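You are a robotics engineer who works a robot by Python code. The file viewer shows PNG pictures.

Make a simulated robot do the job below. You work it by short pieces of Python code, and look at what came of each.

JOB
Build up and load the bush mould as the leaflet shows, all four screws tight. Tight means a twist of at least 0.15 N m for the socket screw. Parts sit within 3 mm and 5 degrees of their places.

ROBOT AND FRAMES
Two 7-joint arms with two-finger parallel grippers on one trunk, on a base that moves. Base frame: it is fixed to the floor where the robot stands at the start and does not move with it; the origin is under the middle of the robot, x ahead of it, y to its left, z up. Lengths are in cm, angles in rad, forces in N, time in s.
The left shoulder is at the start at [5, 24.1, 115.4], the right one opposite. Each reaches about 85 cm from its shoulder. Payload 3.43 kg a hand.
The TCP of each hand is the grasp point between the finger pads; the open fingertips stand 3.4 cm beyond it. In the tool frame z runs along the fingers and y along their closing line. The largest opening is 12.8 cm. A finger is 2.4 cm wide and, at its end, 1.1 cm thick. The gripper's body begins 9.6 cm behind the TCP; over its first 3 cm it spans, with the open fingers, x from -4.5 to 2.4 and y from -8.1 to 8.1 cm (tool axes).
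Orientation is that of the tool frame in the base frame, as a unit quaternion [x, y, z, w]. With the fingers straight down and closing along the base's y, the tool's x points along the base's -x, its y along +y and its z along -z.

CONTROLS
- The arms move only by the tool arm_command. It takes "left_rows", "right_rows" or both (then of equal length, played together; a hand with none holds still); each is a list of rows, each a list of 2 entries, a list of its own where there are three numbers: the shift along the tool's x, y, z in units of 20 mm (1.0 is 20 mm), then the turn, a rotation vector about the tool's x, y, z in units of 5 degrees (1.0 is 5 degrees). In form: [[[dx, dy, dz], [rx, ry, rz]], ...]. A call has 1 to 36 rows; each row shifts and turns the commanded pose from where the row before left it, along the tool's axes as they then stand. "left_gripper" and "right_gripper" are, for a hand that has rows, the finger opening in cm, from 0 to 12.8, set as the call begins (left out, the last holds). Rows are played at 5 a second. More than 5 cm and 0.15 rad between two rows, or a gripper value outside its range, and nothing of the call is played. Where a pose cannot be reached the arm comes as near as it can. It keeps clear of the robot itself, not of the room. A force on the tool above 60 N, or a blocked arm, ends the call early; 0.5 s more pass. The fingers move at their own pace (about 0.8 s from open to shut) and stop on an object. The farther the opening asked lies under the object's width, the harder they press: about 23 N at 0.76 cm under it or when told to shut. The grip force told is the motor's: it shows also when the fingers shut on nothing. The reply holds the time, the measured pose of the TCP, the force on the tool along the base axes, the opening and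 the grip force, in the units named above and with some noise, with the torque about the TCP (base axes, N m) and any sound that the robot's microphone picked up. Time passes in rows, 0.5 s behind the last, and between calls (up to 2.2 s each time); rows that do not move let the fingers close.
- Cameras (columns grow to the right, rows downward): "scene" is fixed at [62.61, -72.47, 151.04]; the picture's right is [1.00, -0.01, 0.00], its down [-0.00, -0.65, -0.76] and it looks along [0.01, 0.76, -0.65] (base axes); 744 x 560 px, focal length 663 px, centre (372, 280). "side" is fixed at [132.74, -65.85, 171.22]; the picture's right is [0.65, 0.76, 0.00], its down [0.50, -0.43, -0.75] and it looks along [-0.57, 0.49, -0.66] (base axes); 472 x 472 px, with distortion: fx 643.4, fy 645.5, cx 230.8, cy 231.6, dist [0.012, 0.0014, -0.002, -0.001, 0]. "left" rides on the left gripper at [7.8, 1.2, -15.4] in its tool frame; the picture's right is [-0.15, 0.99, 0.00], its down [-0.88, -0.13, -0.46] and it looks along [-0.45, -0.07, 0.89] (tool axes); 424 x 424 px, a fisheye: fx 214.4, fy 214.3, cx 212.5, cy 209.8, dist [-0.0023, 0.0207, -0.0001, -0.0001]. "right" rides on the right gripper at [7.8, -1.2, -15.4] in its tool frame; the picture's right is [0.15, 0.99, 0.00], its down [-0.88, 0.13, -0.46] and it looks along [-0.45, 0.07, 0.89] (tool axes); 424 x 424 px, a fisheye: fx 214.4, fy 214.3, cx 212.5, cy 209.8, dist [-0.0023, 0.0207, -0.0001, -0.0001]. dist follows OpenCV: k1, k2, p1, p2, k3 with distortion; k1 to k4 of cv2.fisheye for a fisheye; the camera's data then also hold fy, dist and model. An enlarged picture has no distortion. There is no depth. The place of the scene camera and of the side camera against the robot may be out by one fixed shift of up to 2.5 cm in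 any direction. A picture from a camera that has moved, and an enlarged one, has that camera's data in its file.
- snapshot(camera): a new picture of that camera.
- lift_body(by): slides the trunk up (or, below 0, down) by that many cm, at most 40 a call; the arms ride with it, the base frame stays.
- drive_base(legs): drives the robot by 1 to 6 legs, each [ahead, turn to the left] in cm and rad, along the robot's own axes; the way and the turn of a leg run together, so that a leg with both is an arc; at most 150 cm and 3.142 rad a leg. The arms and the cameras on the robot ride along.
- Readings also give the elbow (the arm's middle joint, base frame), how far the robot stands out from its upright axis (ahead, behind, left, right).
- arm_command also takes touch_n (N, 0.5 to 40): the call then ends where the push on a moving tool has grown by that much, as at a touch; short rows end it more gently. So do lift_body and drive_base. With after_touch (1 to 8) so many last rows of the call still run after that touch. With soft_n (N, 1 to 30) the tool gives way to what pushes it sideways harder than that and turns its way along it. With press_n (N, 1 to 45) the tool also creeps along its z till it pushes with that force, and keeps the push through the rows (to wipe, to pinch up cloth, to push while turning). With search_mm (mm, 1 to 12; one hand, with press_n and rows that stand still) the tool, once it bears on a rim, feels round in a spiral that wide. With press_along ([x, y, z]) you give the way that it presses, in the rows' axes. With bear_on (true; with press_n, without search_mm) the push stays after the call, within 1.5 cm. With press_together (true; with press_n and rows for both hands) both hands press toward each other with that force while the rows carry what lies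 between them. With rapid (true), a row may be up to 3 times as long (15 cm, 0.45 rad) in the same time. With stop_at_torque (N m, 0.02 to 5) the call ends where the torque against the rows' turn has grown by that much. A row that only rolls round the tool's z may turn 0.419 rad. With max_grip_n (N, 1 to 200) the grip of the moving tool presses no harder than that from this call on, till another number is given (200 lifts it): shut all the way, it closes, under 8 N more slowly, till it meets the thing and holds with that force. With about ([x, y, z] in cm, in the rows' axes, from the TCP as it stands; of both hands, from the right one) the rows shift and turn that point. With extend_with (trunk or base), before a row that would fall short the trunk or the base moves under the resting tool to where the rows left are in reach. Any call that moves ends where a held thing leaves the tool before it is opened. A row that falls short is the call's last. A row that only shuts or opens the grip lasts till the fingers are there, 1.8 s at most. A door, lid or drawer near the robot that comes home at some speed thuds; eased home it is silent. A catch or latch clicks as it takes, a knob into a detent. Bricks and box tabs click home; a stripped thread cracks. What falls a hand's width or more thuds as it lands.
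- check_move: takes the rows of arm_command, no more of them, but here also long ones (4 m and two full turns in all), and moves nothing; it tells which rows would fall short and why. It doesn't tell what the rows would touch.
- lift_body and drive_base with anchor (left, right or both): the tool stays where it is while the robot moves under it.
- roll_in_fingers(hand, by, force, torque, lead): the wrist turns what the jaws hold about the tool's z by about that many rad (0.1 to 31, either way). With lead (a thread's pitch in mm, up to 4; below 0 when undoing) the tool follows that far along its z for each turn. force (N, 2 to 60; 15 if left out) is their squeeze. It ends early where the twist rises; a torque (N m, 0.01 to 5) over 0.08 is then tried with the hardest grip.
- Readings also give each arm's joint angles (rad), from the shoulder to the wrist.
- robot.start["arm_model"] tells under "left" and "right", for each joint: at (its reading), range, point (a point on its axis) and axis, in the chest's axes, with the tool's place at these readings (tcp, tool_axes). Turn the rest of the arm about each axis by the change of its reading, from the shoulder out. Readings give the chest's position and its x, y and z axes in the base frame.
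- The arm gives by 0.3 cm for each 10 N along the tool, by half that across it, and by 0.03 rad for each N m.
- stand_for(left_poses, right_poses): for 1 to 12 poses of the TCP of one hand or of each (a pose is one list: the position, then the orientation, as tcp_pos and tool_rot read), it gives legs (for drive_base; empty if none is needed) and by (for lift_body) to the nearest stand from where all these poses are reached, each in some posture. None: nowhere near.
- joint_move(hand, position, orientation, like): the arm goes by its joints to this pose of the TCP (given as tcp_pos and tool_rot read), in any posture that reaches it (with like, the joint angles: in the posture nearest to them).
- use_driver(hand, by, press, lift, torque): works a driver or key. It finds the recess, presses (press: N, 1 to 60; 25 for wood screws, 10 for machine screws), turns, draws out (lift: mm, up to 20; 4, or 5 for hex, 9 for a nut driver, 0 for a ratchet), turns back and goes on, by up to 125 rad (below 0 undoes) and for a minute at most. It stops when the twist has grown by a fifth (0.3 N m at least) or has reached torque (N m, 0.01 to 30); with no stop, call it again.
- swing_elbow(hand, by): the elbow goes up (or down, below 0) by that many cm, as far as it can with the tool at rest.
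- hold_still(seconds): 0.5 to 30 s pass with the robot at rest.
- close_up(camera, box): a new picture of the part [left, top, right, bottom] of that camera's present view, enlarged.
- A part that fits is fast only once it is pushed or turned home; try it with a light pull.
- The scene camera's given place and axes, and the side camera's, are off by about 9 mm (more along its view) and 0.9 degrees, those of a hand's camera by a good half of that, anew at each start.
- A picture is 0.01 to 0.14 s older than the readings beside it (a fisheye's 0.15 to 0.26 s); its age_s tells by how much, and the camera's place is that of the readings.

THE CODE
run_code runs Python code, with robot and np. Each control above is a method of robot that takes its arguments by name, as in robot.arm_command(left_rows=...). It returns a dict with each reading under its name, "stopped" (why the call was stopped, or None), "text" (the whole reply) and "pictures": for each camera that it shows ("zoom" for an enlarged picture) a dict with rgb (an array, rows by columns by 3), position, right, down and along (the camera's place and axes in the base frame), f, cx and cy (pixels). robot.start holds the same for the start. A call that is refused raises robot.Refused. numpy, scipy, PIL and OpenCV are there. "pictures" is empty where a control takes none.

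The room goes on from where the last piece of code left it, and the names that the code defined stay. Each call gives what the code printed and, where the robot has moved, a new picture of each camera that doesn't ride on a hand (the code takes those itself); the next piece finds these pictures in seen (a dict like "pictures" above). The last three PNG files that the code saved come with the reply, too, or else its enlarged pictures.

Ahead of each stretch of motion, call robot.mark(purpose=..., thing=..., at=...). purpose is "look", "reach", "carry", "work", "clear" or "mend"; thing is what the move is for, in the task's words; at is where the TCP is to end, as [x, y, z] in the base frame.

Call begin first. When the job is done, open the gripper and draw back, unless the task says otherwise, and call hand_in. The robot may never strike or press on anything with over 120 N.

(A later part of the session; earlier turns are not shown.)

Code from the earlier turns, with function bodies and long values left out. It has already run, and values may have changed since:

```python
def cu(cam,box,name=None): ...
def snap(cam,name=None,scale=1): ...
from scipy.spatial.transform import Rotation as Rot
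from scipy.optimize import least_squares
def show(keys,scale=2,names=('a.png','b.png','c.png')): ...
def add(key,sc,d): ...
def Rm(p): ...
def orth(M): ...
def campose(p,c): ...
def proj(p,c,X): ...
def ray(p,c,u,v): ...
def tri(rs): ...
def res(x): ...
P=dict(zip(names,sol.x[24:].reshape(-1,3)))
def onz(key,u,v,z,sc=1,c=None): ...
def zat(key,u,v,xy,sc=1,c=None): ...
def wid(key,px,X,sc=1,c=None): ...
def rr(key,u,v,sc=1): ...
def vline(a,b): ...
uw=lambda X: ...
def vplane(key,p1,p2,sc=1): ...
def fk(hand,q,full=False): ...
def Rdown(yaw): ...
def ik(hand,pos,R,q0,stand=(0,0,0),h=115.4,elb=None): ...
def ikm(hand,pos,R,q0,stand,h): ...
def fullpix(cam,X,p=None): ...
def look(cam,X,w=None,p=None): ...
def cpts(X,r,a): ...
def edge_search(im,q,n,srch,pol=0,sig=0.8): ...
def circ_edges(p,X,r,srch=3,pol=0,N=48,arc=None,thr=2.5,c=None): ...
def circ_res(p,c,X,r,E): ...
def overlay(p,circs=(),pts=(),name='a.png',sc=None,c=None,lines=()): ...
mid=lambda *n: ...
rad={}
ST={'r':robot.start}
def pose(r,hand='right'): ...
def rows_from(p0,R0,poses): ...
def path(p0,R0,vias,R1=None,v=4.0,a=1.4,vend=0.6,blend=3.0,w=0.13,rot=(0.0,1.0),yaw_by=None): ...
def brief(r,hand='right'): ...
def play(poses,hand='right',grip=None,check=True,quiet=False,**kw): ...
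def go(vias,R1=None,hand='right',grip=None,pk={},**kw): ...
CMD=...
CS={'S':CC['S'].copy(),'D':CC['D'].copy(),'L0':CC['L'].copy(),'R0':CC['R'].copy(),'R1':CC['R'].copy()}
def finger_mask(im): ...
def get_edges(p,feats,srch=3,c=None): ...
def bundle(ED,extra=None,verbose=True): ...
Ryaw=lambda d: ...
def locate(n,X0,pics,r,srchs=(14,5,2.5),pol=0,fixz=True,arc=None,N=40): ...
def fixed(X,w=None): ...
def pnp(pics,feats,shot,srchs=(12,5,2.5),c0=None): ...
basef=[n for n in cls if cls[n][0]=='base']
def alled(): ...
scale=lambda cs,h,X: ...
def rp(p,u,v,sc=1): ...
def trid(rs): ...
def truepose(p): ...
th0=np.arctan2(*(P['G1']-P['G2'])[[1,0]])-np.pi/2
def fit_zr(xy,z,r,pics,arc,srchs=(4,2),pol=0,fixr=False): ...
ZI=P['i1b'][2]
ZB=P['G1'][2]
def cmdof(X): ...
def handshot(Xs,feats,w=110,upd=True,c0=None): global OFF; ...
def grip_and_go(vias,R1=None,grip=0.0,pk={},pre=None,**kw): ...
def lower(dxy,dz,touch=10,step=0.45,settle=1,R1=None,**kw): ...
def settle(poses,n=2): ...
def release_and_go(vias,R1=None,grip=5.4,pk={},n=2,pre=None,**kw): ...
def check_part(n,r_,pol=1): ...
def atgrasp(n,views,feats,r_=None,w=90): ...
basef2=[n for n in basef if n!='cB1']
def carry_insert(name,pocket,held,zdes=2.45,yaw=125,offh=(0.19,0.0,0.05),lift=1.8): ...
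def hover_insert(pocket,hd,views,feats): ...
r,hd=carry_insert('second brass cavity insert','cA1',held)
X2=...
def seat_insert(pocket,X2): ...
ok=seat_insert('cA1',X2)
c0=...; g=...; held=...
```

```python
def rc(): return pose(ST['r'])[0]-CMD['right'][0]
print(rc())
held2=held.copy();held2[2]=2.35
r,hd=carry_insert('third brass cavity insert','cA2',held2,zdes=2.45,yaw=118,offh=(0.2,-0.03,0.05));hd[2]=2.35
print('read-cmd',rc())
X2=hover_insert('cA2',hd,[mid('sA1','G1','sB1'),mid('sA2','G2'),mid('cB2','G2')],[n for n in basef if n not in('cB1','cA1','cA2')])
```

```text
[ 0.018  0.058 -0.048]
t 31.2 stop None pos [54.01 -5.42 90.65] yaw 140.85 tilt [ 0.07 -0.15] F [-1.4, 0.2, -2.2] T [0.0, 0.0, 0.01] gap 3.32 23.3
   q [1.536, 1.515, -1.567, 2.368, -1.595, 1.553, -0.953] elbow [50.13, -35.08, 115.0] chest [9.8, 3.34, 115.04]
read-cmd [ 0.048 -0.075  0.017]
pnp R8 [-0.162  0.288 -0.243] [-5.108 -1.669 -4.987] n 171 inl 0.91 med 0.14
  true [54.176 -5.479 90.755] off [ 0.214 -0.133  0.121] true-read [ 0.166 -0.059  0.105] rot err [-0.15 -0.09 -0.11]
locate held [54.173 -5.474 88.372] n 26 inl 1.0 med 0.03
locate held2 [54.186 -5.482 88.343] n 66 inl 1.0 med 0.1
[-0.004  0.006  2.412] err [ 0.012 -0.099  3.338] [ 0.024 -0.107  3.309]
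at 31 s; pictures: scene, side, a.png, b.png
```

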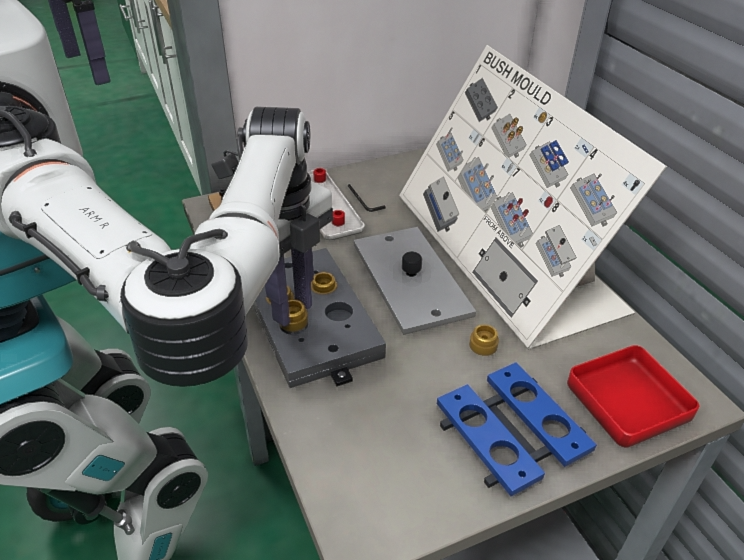

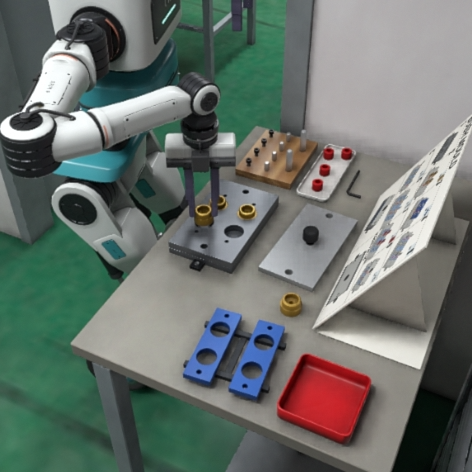

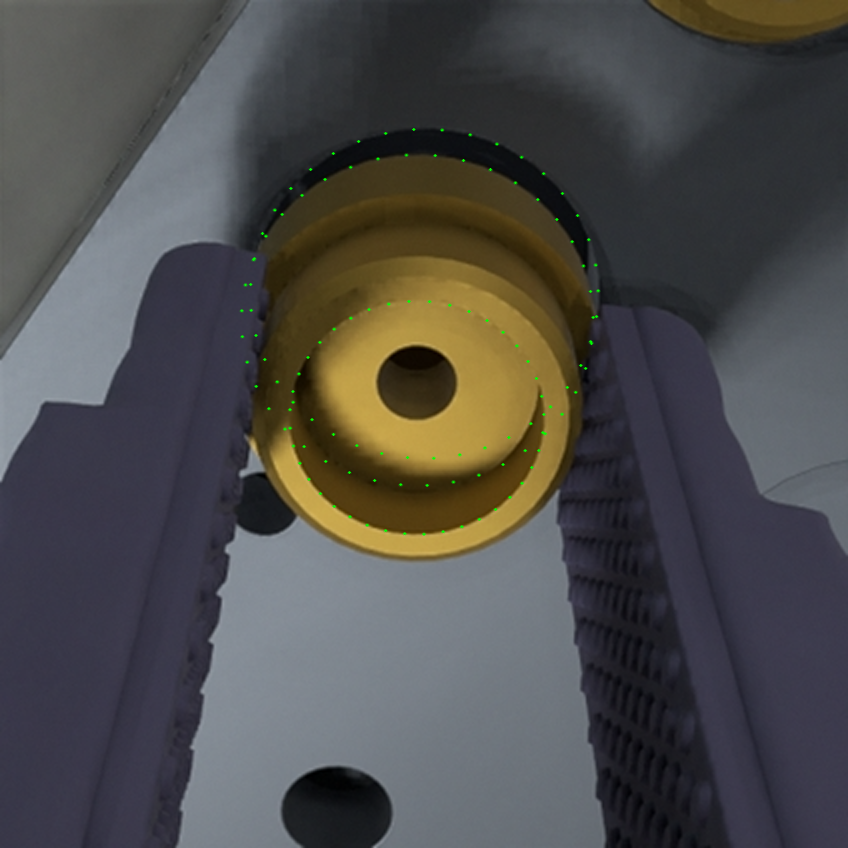

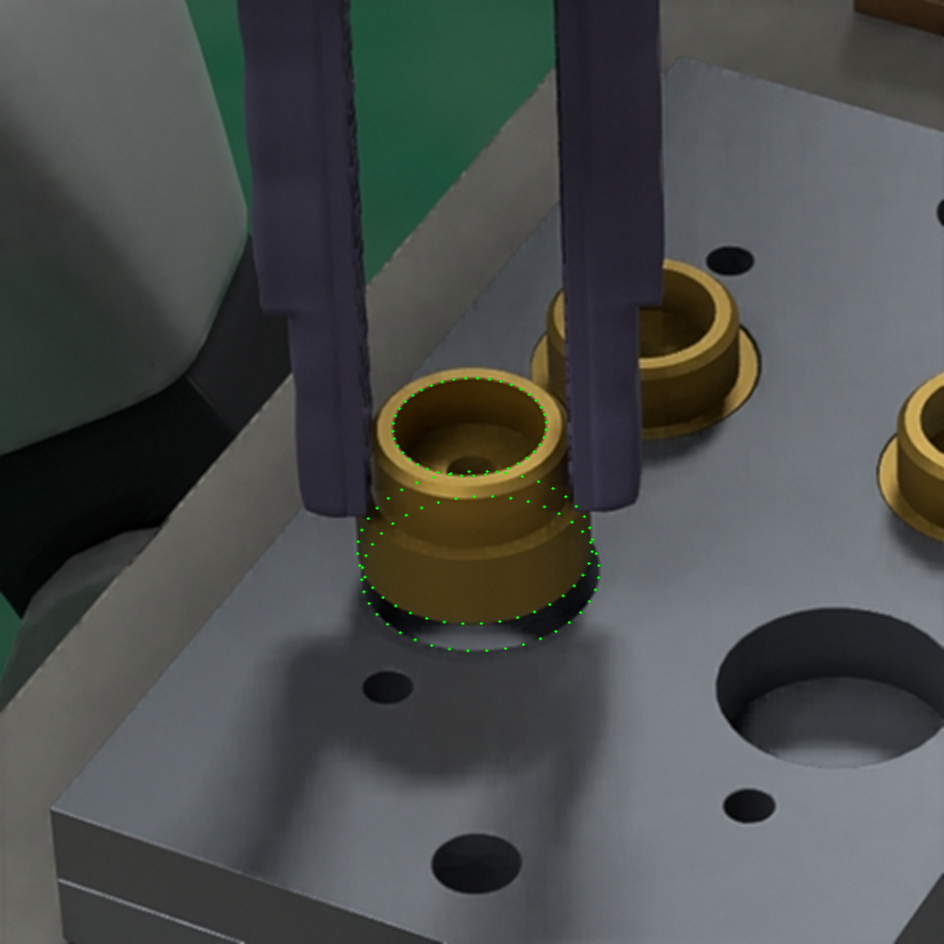

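```python
def seat_insert(pocket,X2,k=0.7):
    e=X2-P[pocket];d_=rc();r=lower(-e[:2]+k*d_[:2],X2[2]-86.25+0.1-d_[2],settle=0);print('  read-cmd',rc())
    d=fixed(np.r_[P[pocket][:2],86])[1];X=locate('seated',np.r_[P[pocket][:2],86.25],[d],rad['i1'],(6,2),pol=1);print('  seat err',X-P[pocket])
    overlay(d,[(X,rad['i1']),(P[pocket],2.027)],name='b.png')
    return (not r['stopped']) and np.linalg.norm((X-P[pocket])[:2])<0.15
ok=seat_insert('cA2',X2);print(ok)
if ok:
    check_part('i4',rad['i1'])
    g=np.r_[P['i4'][:2],ZI+2.45]-[0.15,-0.08,0.08];c0=CMD['right'][0]
    robot.mark(purpose='reach',thing='fourth brass cavity insert',at=list(map(float,g)))
    r=release_and_go([c0+[0,0,4],np.r_[g[:2],92],g],Ryaw(135),grip=5.0,pk=dict(blend=[2.2,2.6],vend=0.4));print('  read-cmd',rc())
    held=atgrasp('i4',[mid('cB2','G2'),mid('sB1','G1'),P['lH2'],P['Ah1']],['cB2','G2','sB2','sA2','sB1','G1','sA1','lH2','Ah1'])
```

```text
t 32.7 stop None pos [53.89 -5.28 88.6 ] yaw 140.74 tilt [ 0.07 -0.15] F [1.2, -0.7, 3.3] T [0.0, -0.01, 0.01] gap 3.32 23.3
   q [1.484, 1.508, -1.6, 2.365, -1.662, 1.494, -0.944] elbow [50.24, -34.84, 114.6] chest [9.77, 3.34, 115.05]
  read-cmd [-0.081  0.011  0.143]
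locate seated [54.166 -5.397 86.25 ] n 40 inl 1.0 med 0.14
  seat err [ 0.004 -0.022  1.217]
True
locate i4 [80.959 -6.829 84.858] n 80 inl 0.99 med 0.1
  moved [-0.004 -0.001  0.   ]
t 36.7 stop None pos [80.63 -6.73 87.17] yaw 157.85 tilt [ 0.11 -0.02] F [-0.4, -0.4, -0.2] T [-0.02, 0.0, -0.01] gap 5.01 0.1
   q [1.445, 1.114, -1.531, 1.182, -1.595, 1.484, -2.035] elbow [57.03, -24.88, 113.16] chest [9.73, 3.37, 115.3]
  read-cmd [-0.182  0.019 -0.058]
pnp R9 [-0.336  0.396 -0.334] [-5.182 -2.161 -3.612] n 72 inl 1.0 med 0.13
  true [80.875 -6.947 87.211] off [ 0.062 -0.198 -0.017] true-read [ 0.245 -0.217  0.041] rot err [ 0.05  0.08 -0.08]
locate i4 [80.958 -6.835 84.858] n 40 inl 1.0 med 0.05
  in tool [-0.039  0.135  2.353] vs model [-0.004 -0.006 -0.   ]
at 37 s; pictures: scene, side, b.png, a.png
```

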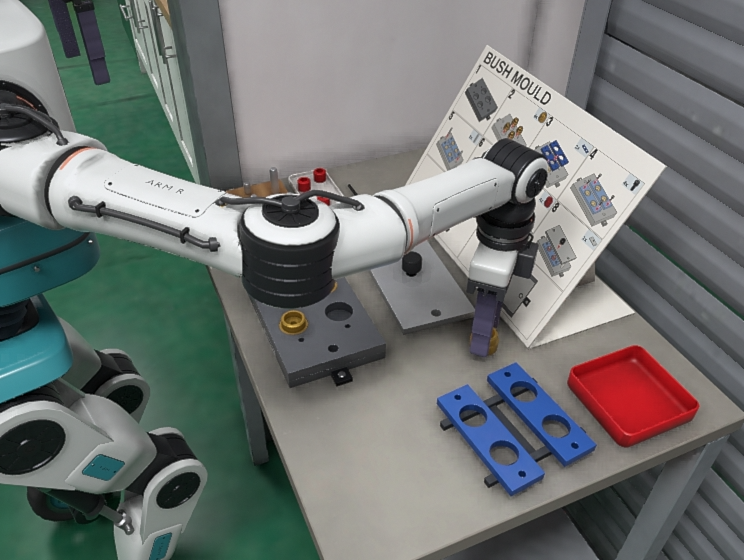

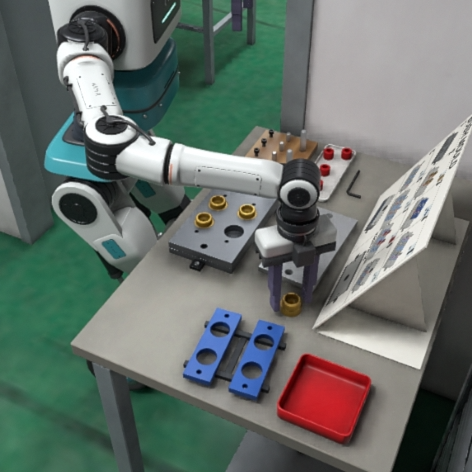

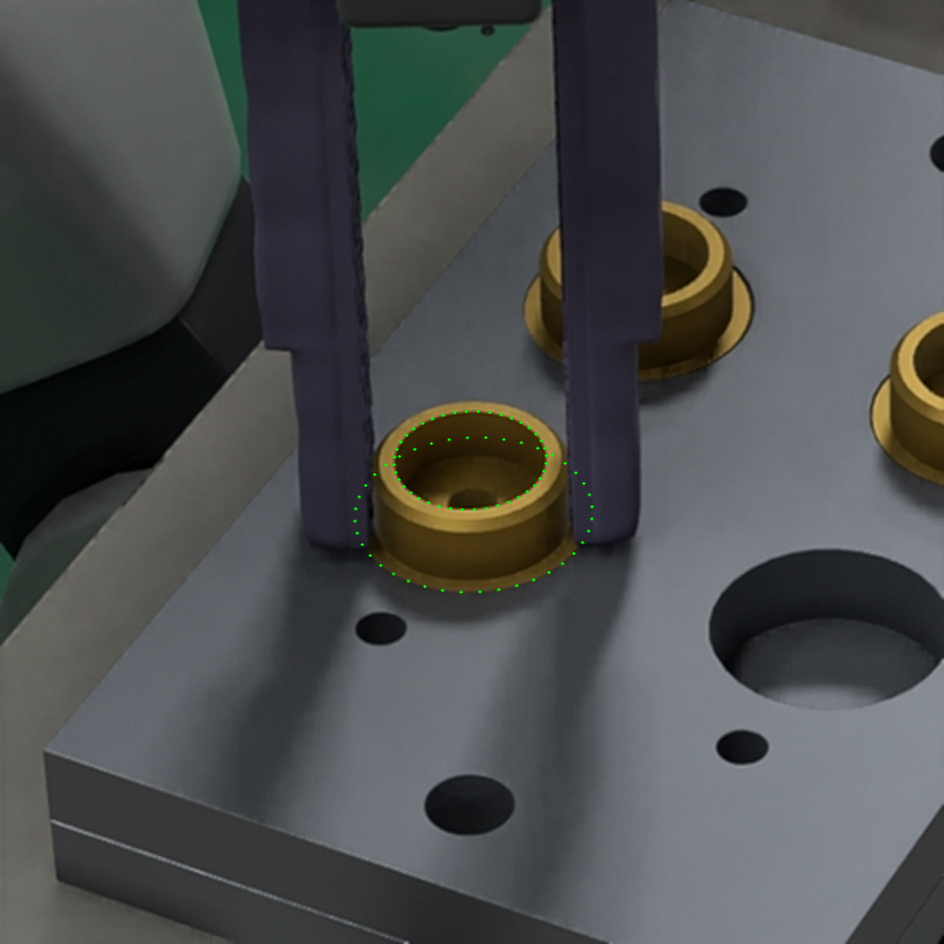

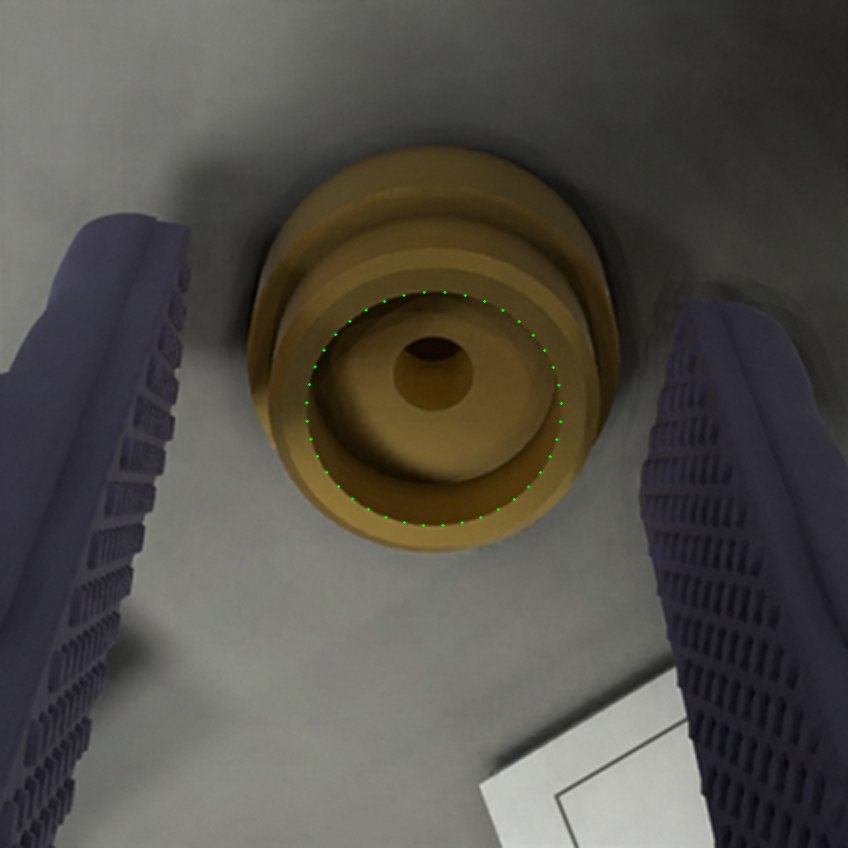

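```python
held2=held.copy();held2[2]=2.45
r,hd=carry_insert('fourth brass cavity insert','cB2',held2,zdes=2.45,yaw=118,offh=(0.2,-0.05,0.1));hd[2]=2.38
print('read-cmd',rc())
X2=hover_insert('cB2',hd,[mid('sA1','G1','sB1'),mid('sA2','G2'),mid('sB2','G2')],['sA1','sB1','G1','sA2','G2','sB2'])
```

```text
t 39.6 stop None pos [60.13 -2.71 90.57] yaw 141.1 tilt [-0.11  0.04] F [-0.4, -0.4, -2.8] T [0.03, 0.0, 0.0] gap 3.39 22.8
   q [1.447, 1.375, -1.477, 2.115, -1.604, 1.56, -1.072] elbow [52.95, -31.78, 114.52] chest [9.75, 3.36, 115.3]
read-cmd [-0.091 -0.028 -0.013]
pnp R10 [-0.234  0.259 -0.077] [-5.015 -2.187 -5.768] n 195 inl 0.98 med 0.22
  true [60.392 -2.867 90.588] off [ 0.171 -0.185  0.005] true-read [ 0.262 -0.157  0.018] rot err [0.04 0.09 0.14]
locate held [60.387 -2.852 88.239] n 33 inl 1.0 med 0.08
locate held2 [60.402 -2.866 88.196] n 73 inl 1.0 med 0.21
[-0.011  0.009  2.392] err [-0.034 -0.121  3.205] [-0.019 -0.134  3.163]
at 40 s; pictures: scene, side, a.png, b.png
```

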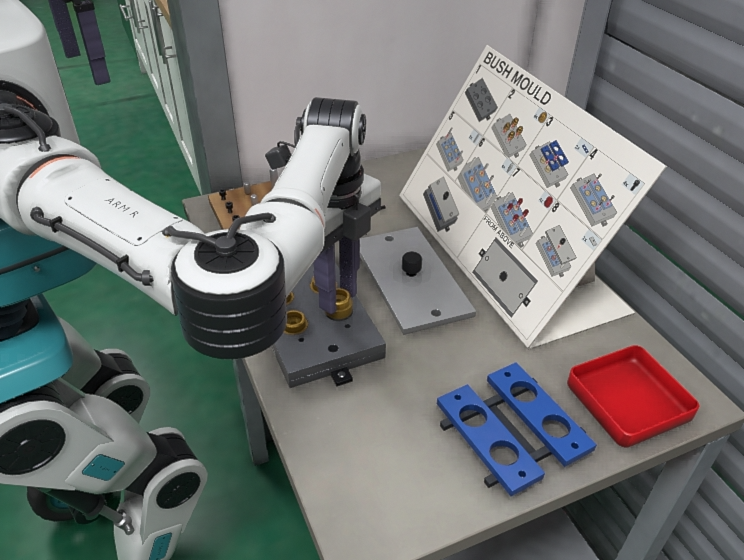

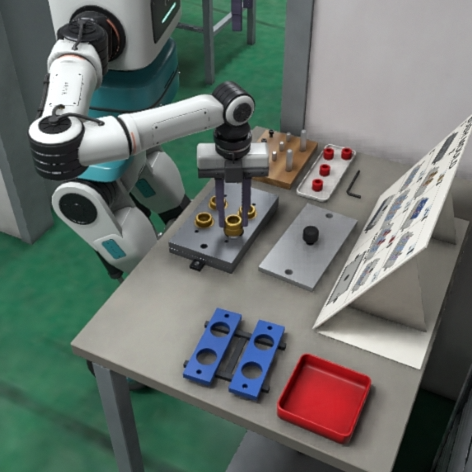

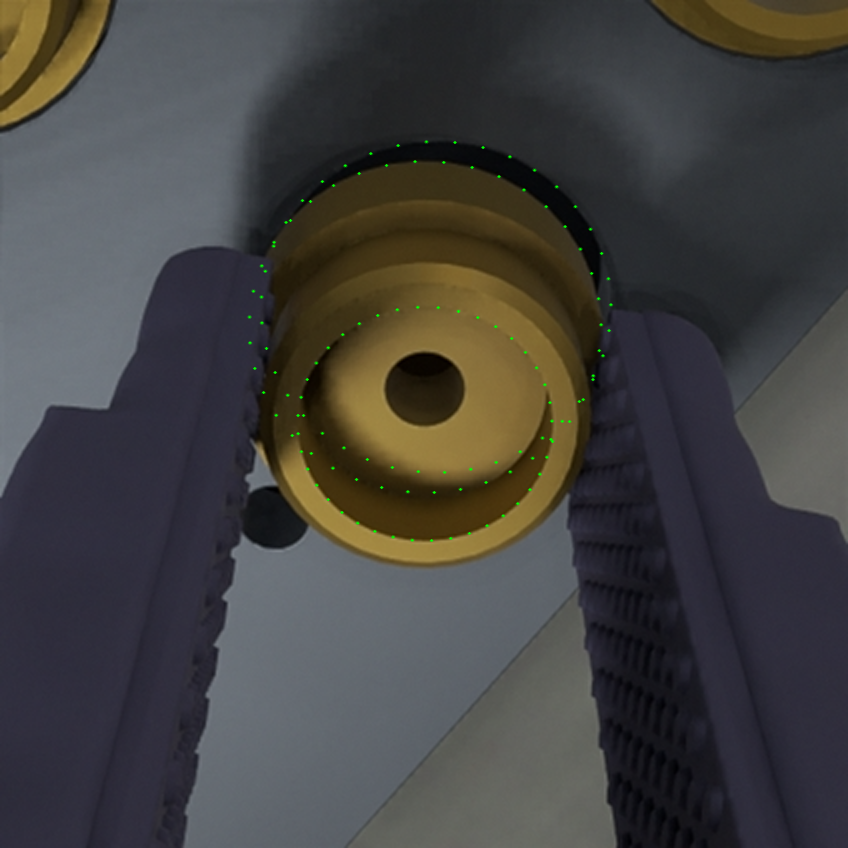

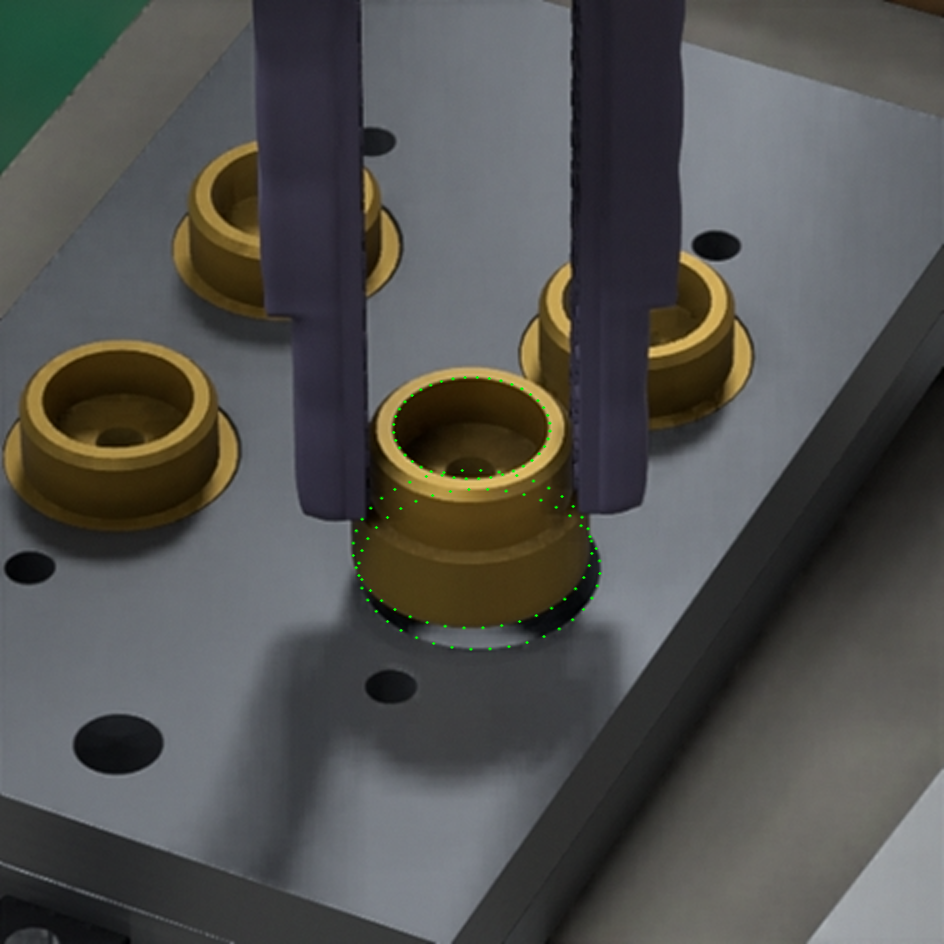

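```python
MEAN=np.array([-0.06,0.07,0])
def seat_insert(pocket,X2,k=0.8):
    e=X2-P[pocket];d_=rc();r=lower(-e[:2]+k*(d_-MEAN)[:2],X2[2]-86.25+0.1-d_[2],settle=0);print('  read-cmd',rc())
    d=fixed(np.r_[P[pocket][:2],86])[1];X=locate('seated',np.r_[P[pocket][:2],86.25],[d],rad['i1'],(6,2),pol=1);print('  seat err',X-P[pocket])
    overlay(d,[(X,rad['i1']),(P[pocket],2.027)],name='b.png')
    return (not r['stopped']) and np.linalg.norm((X-P[pocket])[:2])<0.15
ok=seat_insert('cB2',X2);print(ok)
def hdg(a,b): d=P[a]-P[b];return np.degrees(np.arctan2(d[1],d[0])-th0)
print('ret yaw',hdg('Ah1','Ah2'),hdg('Bh1','Bh2'),'base',hdg('sA1','sA2'),hdg('sB1','sB2'))
if ok:
    for n in ['Ac1','Ac2']: check_part(n,rad[n],0)
    ZR=P['Ac1'][2];cA=mid('Ah1','Ah2','Ac1','Ac2')
    g=np.r_[cA[:2],ZR-0.9+3.4]-[0.12,-0.18,0.05];c0=CMD['right'][0]
    robot.mark(purpose='reach',thing='first blue retainer plate',at=list(map(float,g)))
    r=release_and_go([c0+[0,0,3.6],np.r_[g[:2],91.5],g],Ryaw(hdg('Ah1','Ah2')),grip=6.2,pk=dict(blend=[2.0,2.6],vend=0.4,rot=(0.1,0.85)));print('  read-cmd',rc())
    p,sh,pics,T,R=handshot([P['Ac1'],P['Ac2'],P['Bc1'],P['Bc2']],['Ac1','Ac2','Ah1','Ah2','Bc1','Bc2','Bh1','Bh2'],w=130)
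    held=(cA-T)@R;print('in tool',held,[(P[n]-T)@R for n in ('Ah1','Ah2')])
    overlay(pics[0],[(P[n],rad[n]) for n in ['Ac1','Ac2','Ah1','Ah2']],c=CS[sh],name='a.png');snap('right','c.png',2)
```

```text
t 41.2 stop None pos [60.22 -2.65 88.57] yaw 141.1 tilt [-0.11  0.04] F [-0.1, -0.2, -1.8] T [0.0, -0.01, 0.0] gap 3.39 23.2
   q [1.407, 1.368, -1.497, 2.108, -1.642, 1.511, -1.07] elbow [52.62, -31.47, 114.0] chest [9.74, 3.37, 115.3]
  read-cmd [ 0.005 -0.024  0.046]
locate seated [60.415 -2.746 86.25 ] n 40 inl 1.0 med 0.09
  seat err [-0.005 -0.014  1.217]
True
ret yaw 95.70091723347497 95.69708508400977 base 89.99812981400716 89.99794880479477
locate Ac1 [ 77.454 -20.751  84.238] n 80 inl 1.0 med 0.15
  moved [-0.003 -0.001  0.   ]
locate Ac2 [ 80.415 -26.19   84.238] n 80 inl 1.0 med 0.15
  moved [-0.004 -0.001  0.   ]
t 44.5 stop None pos [ 78.79 -23.13  86.71] yaw 119.07 tilt [-0.21 -0.14] F [0.1, 0.2, 0.4] T [-0.01, 0.02, 0.03] gap 6.17 0.1
   q [1.285, 1.459, -1.414, 1.246, -1.56, 1.443, -1.641] elbow [51.06, -34.01, 114.01] chest [9.73, 3.37, 115.3]
  read-cmd [-0.027  0.158  0.022]
pnp R11 [-0.088  0.328 -0.224] [-5.461 -2.057 -4.368] n 325 inl 0.98 med 0.19
  true [ 78.976 -23.441  86.702] off [ 0.159 -0.153  0.014] true-read [ 0.186 -0.311 -0.008] rot err [-0.02  0.07  0.32]
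in tool [-0.006 -0.044  2.464] [array([ 6.391, -0.008,  2.466]), array([-6.399, -0.079,  2.463])]
at 45 s; pictures: scene, side, b.png, a.png, c.png
```

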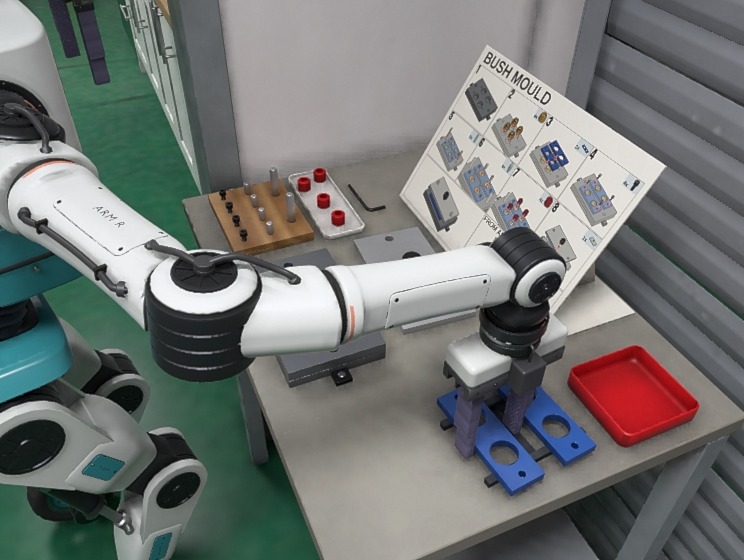

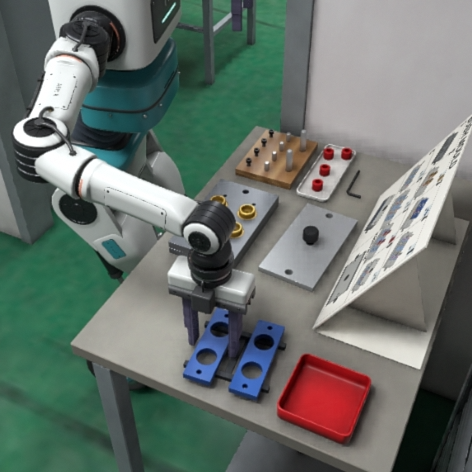

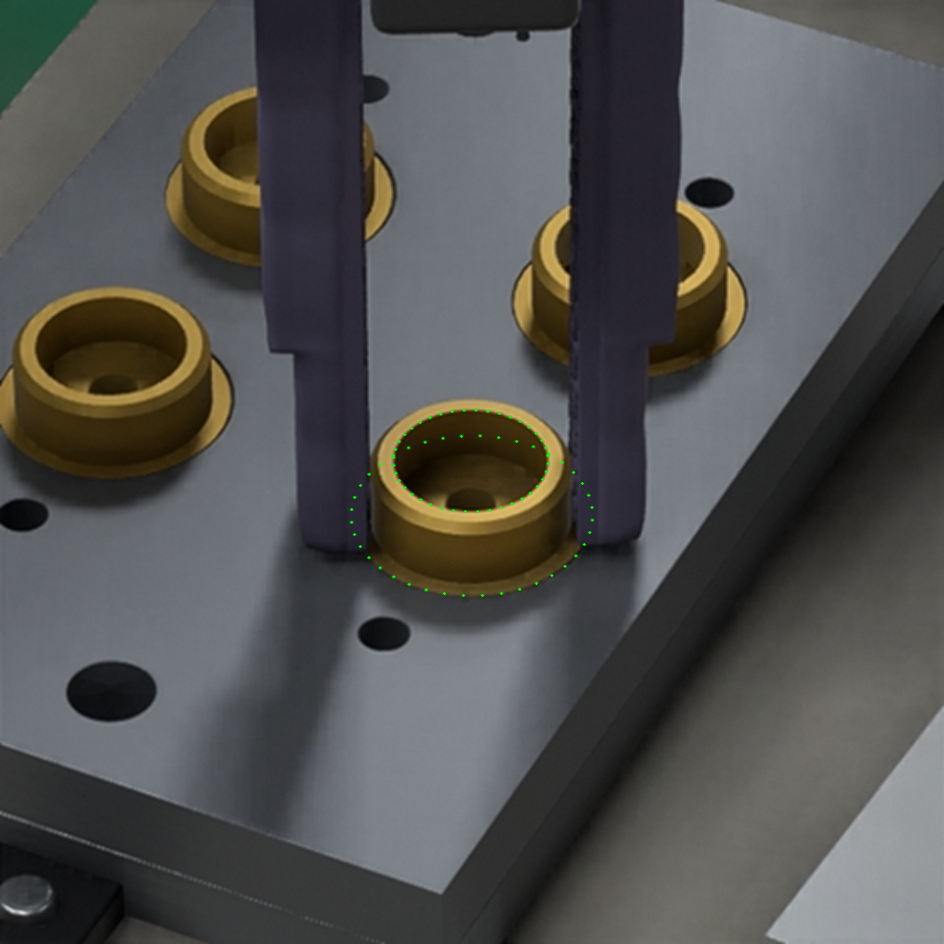

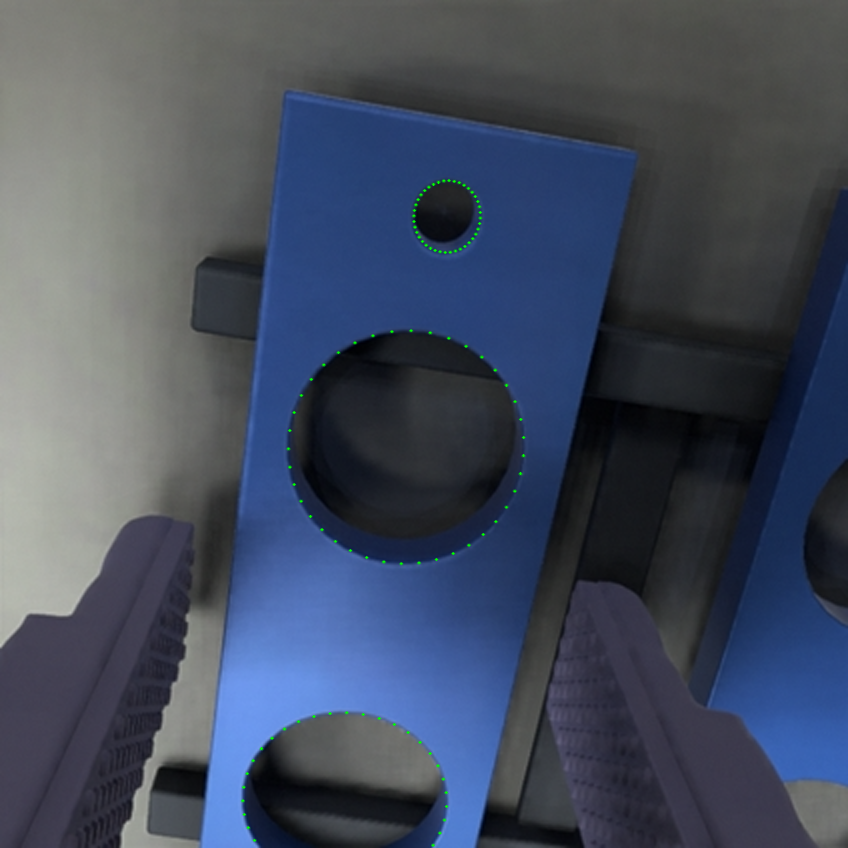

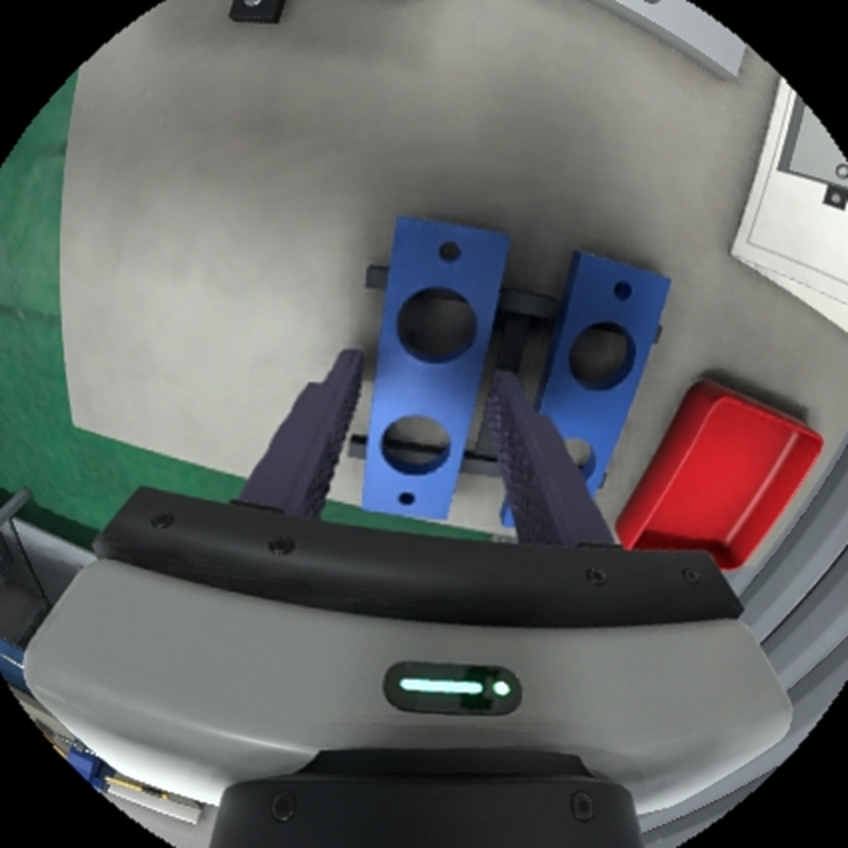

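```python
def rigid_edges(p,t,Rb,circs,srch,thr=2.5,N=40):
    c=CS[p['shot']];out=[];fm=finger_mask(p['rgb']) if p['k'] in 'LR' else None;H,Wd=p['rgb'].shape[:2];o,Rc_=campose(p,c)
    for ci in circs:
        x,r_=ci[0],ci[1];pol=ci[2] if len(ci)>2 else 0;arc=ci[3] if len(ci)>3 else None
        a=np.linspace(0,2*np.pi,N,endpoint=False)
        if arc is not None:
            ol=Rb.T@(o-t)-x;a=np.arctan2(ol[1],ol[0])+np.radians(np.linspace(arc[0],arc[1],N))
        loc=cpts(x,r_,a);q=proj(p,c,loc@Rb.T+t);tt=proj(p,c,cpts(x,r_,a+1e-3)@Rb.T+t)-q;tt/=np.linalg.norm(tt,axis=1)[:,None];n=np.c_[tt[:,1],-tt[:,0]]
        n*=np.sign(((q-proj(p,c,Rb@np.array(x)+t))*n).sum(1))[:,None]
        d,b,ok=edge_search(p['rgb'],q,n,srch,pol);ok&=b>thr;qq=q+d[:,None]*n
        if fm is not None: ok&=~fm[np.clip(qq[:,1].astype(int),0,H-1),np.clip(qq[:,0].astype(int),0,Wd-1)]
        if ok.sum()>=8: out.append((p,loc[ok],qq[ok],n[ok]))
    return out
def fit_rigid(circs,t0,R0,pics,srchs=(8,4,2),sig=(1,1,0.3,0.05,0.05,0.05)):
    x=np.zeros(6)
    for sr in srchs:
        Es=[e for p in pics for e in rigid_edges(p,t0+x[:3],Rot.from_rotvec(x[3:]).as_matrix()@R0,circs,sr)]
        def f(x):
            Rb=Rot.from_rotvec(x[3:]).as_matrix()@R0
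            return np.r_[np.concatenate([((proj(p,CS[p['shot']],loc@Rb.T+t0+x[:3])-q)*n).sum(1) for p,loc,q,n in Es]),x/np.array(sig)*0.5]
        s=least_squares(f,x,loss='cauchy',f_scale=max(0.5,sr/5),x_scale=[1,1,1,.1,.1,.1]);x=s.x
    e=np.abs(s.fun[:-6]);print('rigid n',len(e),'inl',(e<1).mean().round(2),'med',np.median(e).round(2),'dx',x[:3],'drot',np.degrees(x[3:]))
    return t0+x[:3],Rot.from_rotvec(x[3:]).as_matrix()@R0
RET=[(np.array([s*3.1,0,0]),1.755) for s in (1,-1)]+[(np.array([s*6.4,0,0]),0.456,1) for s in (1,-1)]
Rz=lambda a:Rot.from_euler('z',a).as_matrix()
def carry_ret(name,row,held,offh):
    p0,R0=CMD['right'];d=R0@np.array([held[0],held[1],0]);pre=[(p0+d,R0)]*2
    c=mid('c%s1'%row,'c%s2'%row);h=np.r_[c[:2],86.25+0.4+1.2+held[2]]-offh
    robot.mark(purpose='carry',thing=name+' onto the inserts',at=list(map(float,h-[0,0,1.6])))
    poses=pre+path(*pre[-1],[np.r_[pre[-1][0][:2],h[2]+1.5],h+[0,0,1.5],h],Ryaw(89.9),blend=[2.2,1.4],vend=0.4,rot=(0.15,0.85))
    return play(settle(poses),grip=0.0)
def hover_ret(row,held,views,feats):
    p,sh,pics,T,R=handshot(views,feats)
    c=mid('c%s1'%row,'c%s2'%row);t0=T+R@np.array([0,0,held[2]]);R0=R@np.diag([1,-1,-1.])
    zs_=[look('right',t0+R0@np.array([x,0,0]),w=110,p=p) for x in (4.5,-4.5)]
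    for z in zs_: z['shot']=sh
    ds=[fixed(t0+R0@np.array([x,0,0]))[1] for x in (4.5,-4.5)]
    t,Rb=fit_rigid(RET,t0,R0,zs_+ds)
    ey=np.degrees(np.arctan2(Rb[1,0],Rb[0,0])-th0)-90
    print('err',t-c,'yaw err',ey,'tilt',np.degrees(Rb[:2,2]))
    cs=[(t+Rb@ci[0],ci[1]) for ci in RET]
    overlay(zs_[0],cs,c=CS[sh],name='a.png');overlay(ds[1],cs,name='b.png');return t,Rb,ey
r=carry_ret('first blue retainer plate','A',held,np.array([0.2,-0.05,0.08]));print('read-cmd',rc())
t,Rb,ey=hover_ret('A',held,[mid('G1','sB1'),mid('sB2','G2'),mid('cB1','cB2')],['sB1','G1','G2','sB2'])
```

```text
t 48.5 stop None pos [52.78 -2.42 90.26] yaw 113.0 tilt [0.06 0.1 ] F [-0.3, 0.2, -1.4] T [0.01, 0.01, 0.01] gap 4.77 23.6
   q [1.333, 1.401, -1.384, 2.375, -1.632, 1.564, -0.349] elbow [52.34, -32.58, 114.18] chest [9.75, 3.37, 115.31]
read-cmd [0.024 0.049 0.026]
pnp R12 [-0.033  0.445 -0.258] [-5.185 -2.168 -3.683] n 68 inl 1.0 med 0.1
  true [52.956 -2.556 90.25 ] off [ 0.2   -0.086  0.016] true-read [ 0.176 -0.136 -0.01 ] rot err [0.31 0.01 0.08]
rigid n 360 inl 0.95 med 0.19 dx [0.006 0.022 0.013] drot [-0.053  0.011  0.094]
err [ 0.006 -0.001  2.765] yaw err 0.0736389125579393 tilt [ 0.02  -0.257]
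at 49 s; pictures: scene, side, a.png, b.png
```

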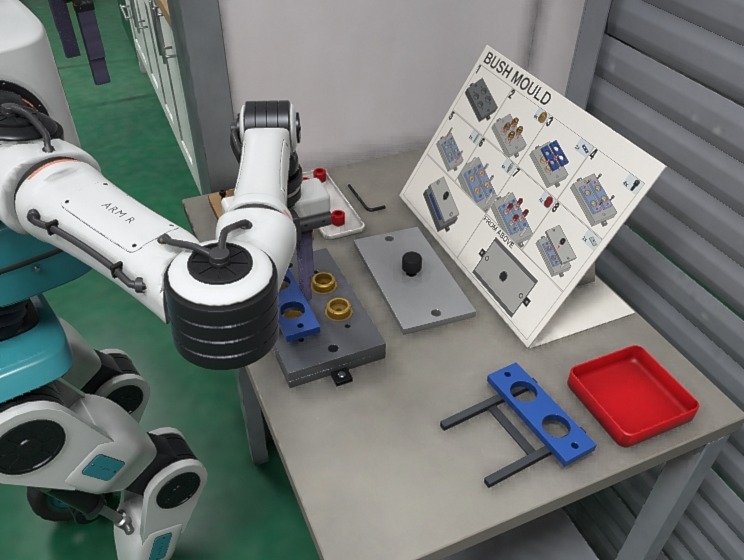

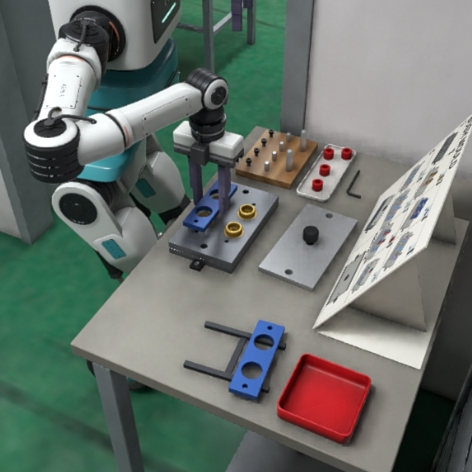

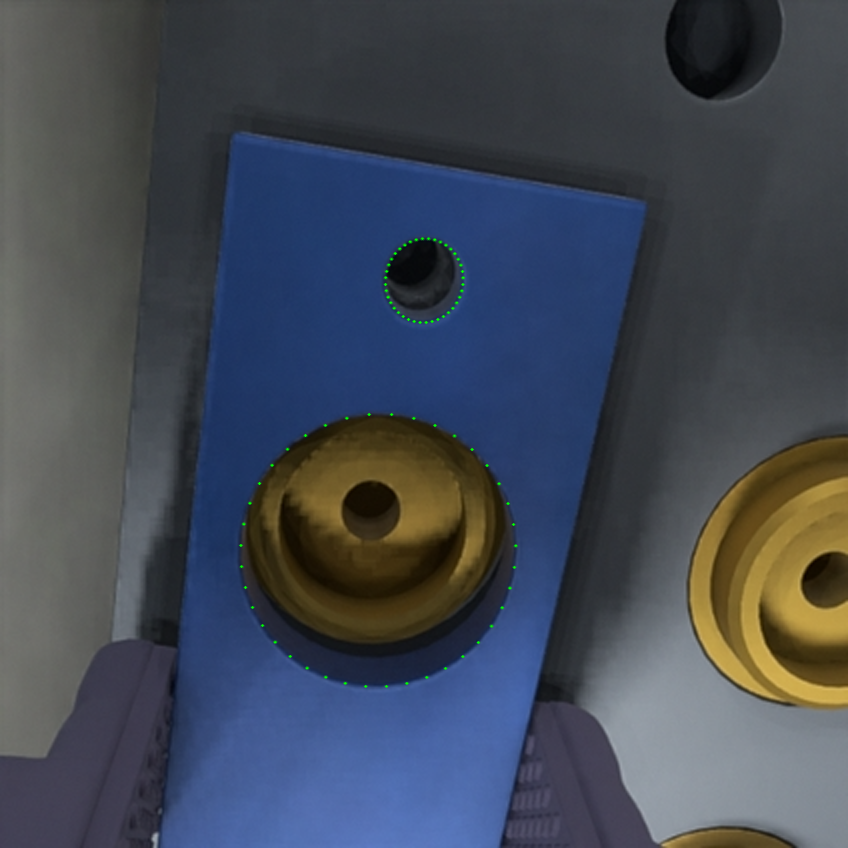

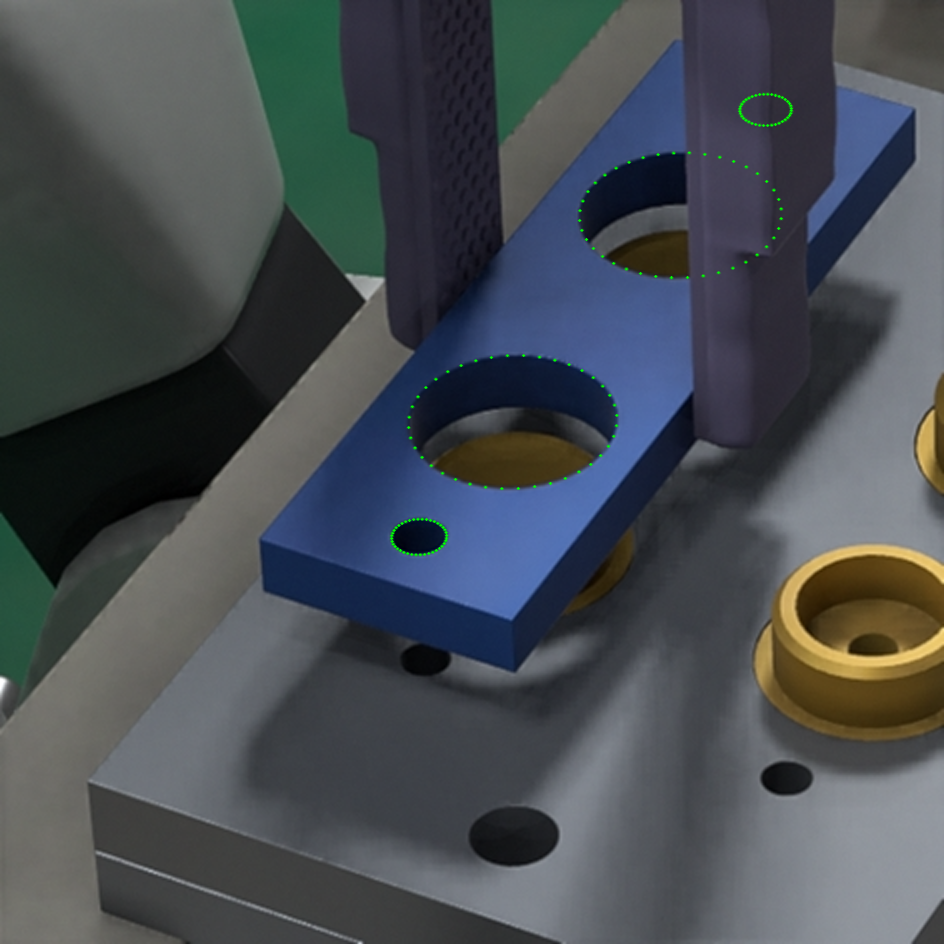

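```python
MEAN=np.array([-0.04,0.05,0])
def seat_ret(row,t,ey,k=0.7):
    c=mid('c%s1'%row,'c%s2'%row);e=t-c;d_=rc()
    r=lower(-e[:2]+k*(d_-MEAN)[:2],e[2]-1.2+0.08-d_[2],settle=1,R1=Rz(-np.radians(ey))@CMD['right'][1]);print('  read-cmd',rc())
    return r
r=seat_ret('A',t,ey)
t,Rb,ey=hover_ret('A',held,[mid('G1','sB1'),mid('sB2','G2')],['sB1','G1','G2','sB2'])
print([(t+Rb@np.array([x,0,0])-P[n]) for x,n in ((6.4,'sA1'),(-6.4,'sA2'))])
```

```text
t 50.0 stop None pos [52.83 -2.46 88.77] yaw 113.0 tilt [0. 0.] F [-0.5, 0.4, 3.0] T [-0.09, 0.03, 0.03] gap 4.77 23.1
   q [1.3, 1.395, -1.403, 2.365, -1.674, 1.534, -0.351] elbow [52.53, -32.41, 113.74] chest [9.71, 3.36, 115.32]
  read-cmd [0.035 0.009 0.155]
pnp R13 [ 0.036  0.379 -0.288] [-5.164 -2.184 -4.59 ] n 66 inl 1.0 med 0.09
  true [53.021 -2.511 88.892] off [ 0.227 -0.042  0.277] true-read [ 0.191 -0.051  0.122] rot err [0.14 0.09 0.2 ]
rigid n 289 inl 0.73 med 0.54 dx [ 0.011  0.026 -0.07 ] drot [ 1.556 -5.778  0.062]
err [0.072 0.04  1.325] yaw err 0.06609239861035121 tilt [-5.676 -1.693]
[array([0.064, 0.032, 1.251]), array([0.078, 0.039, 1.398])]
at 50 s; pictures: scene, side, a.png, b.png
```

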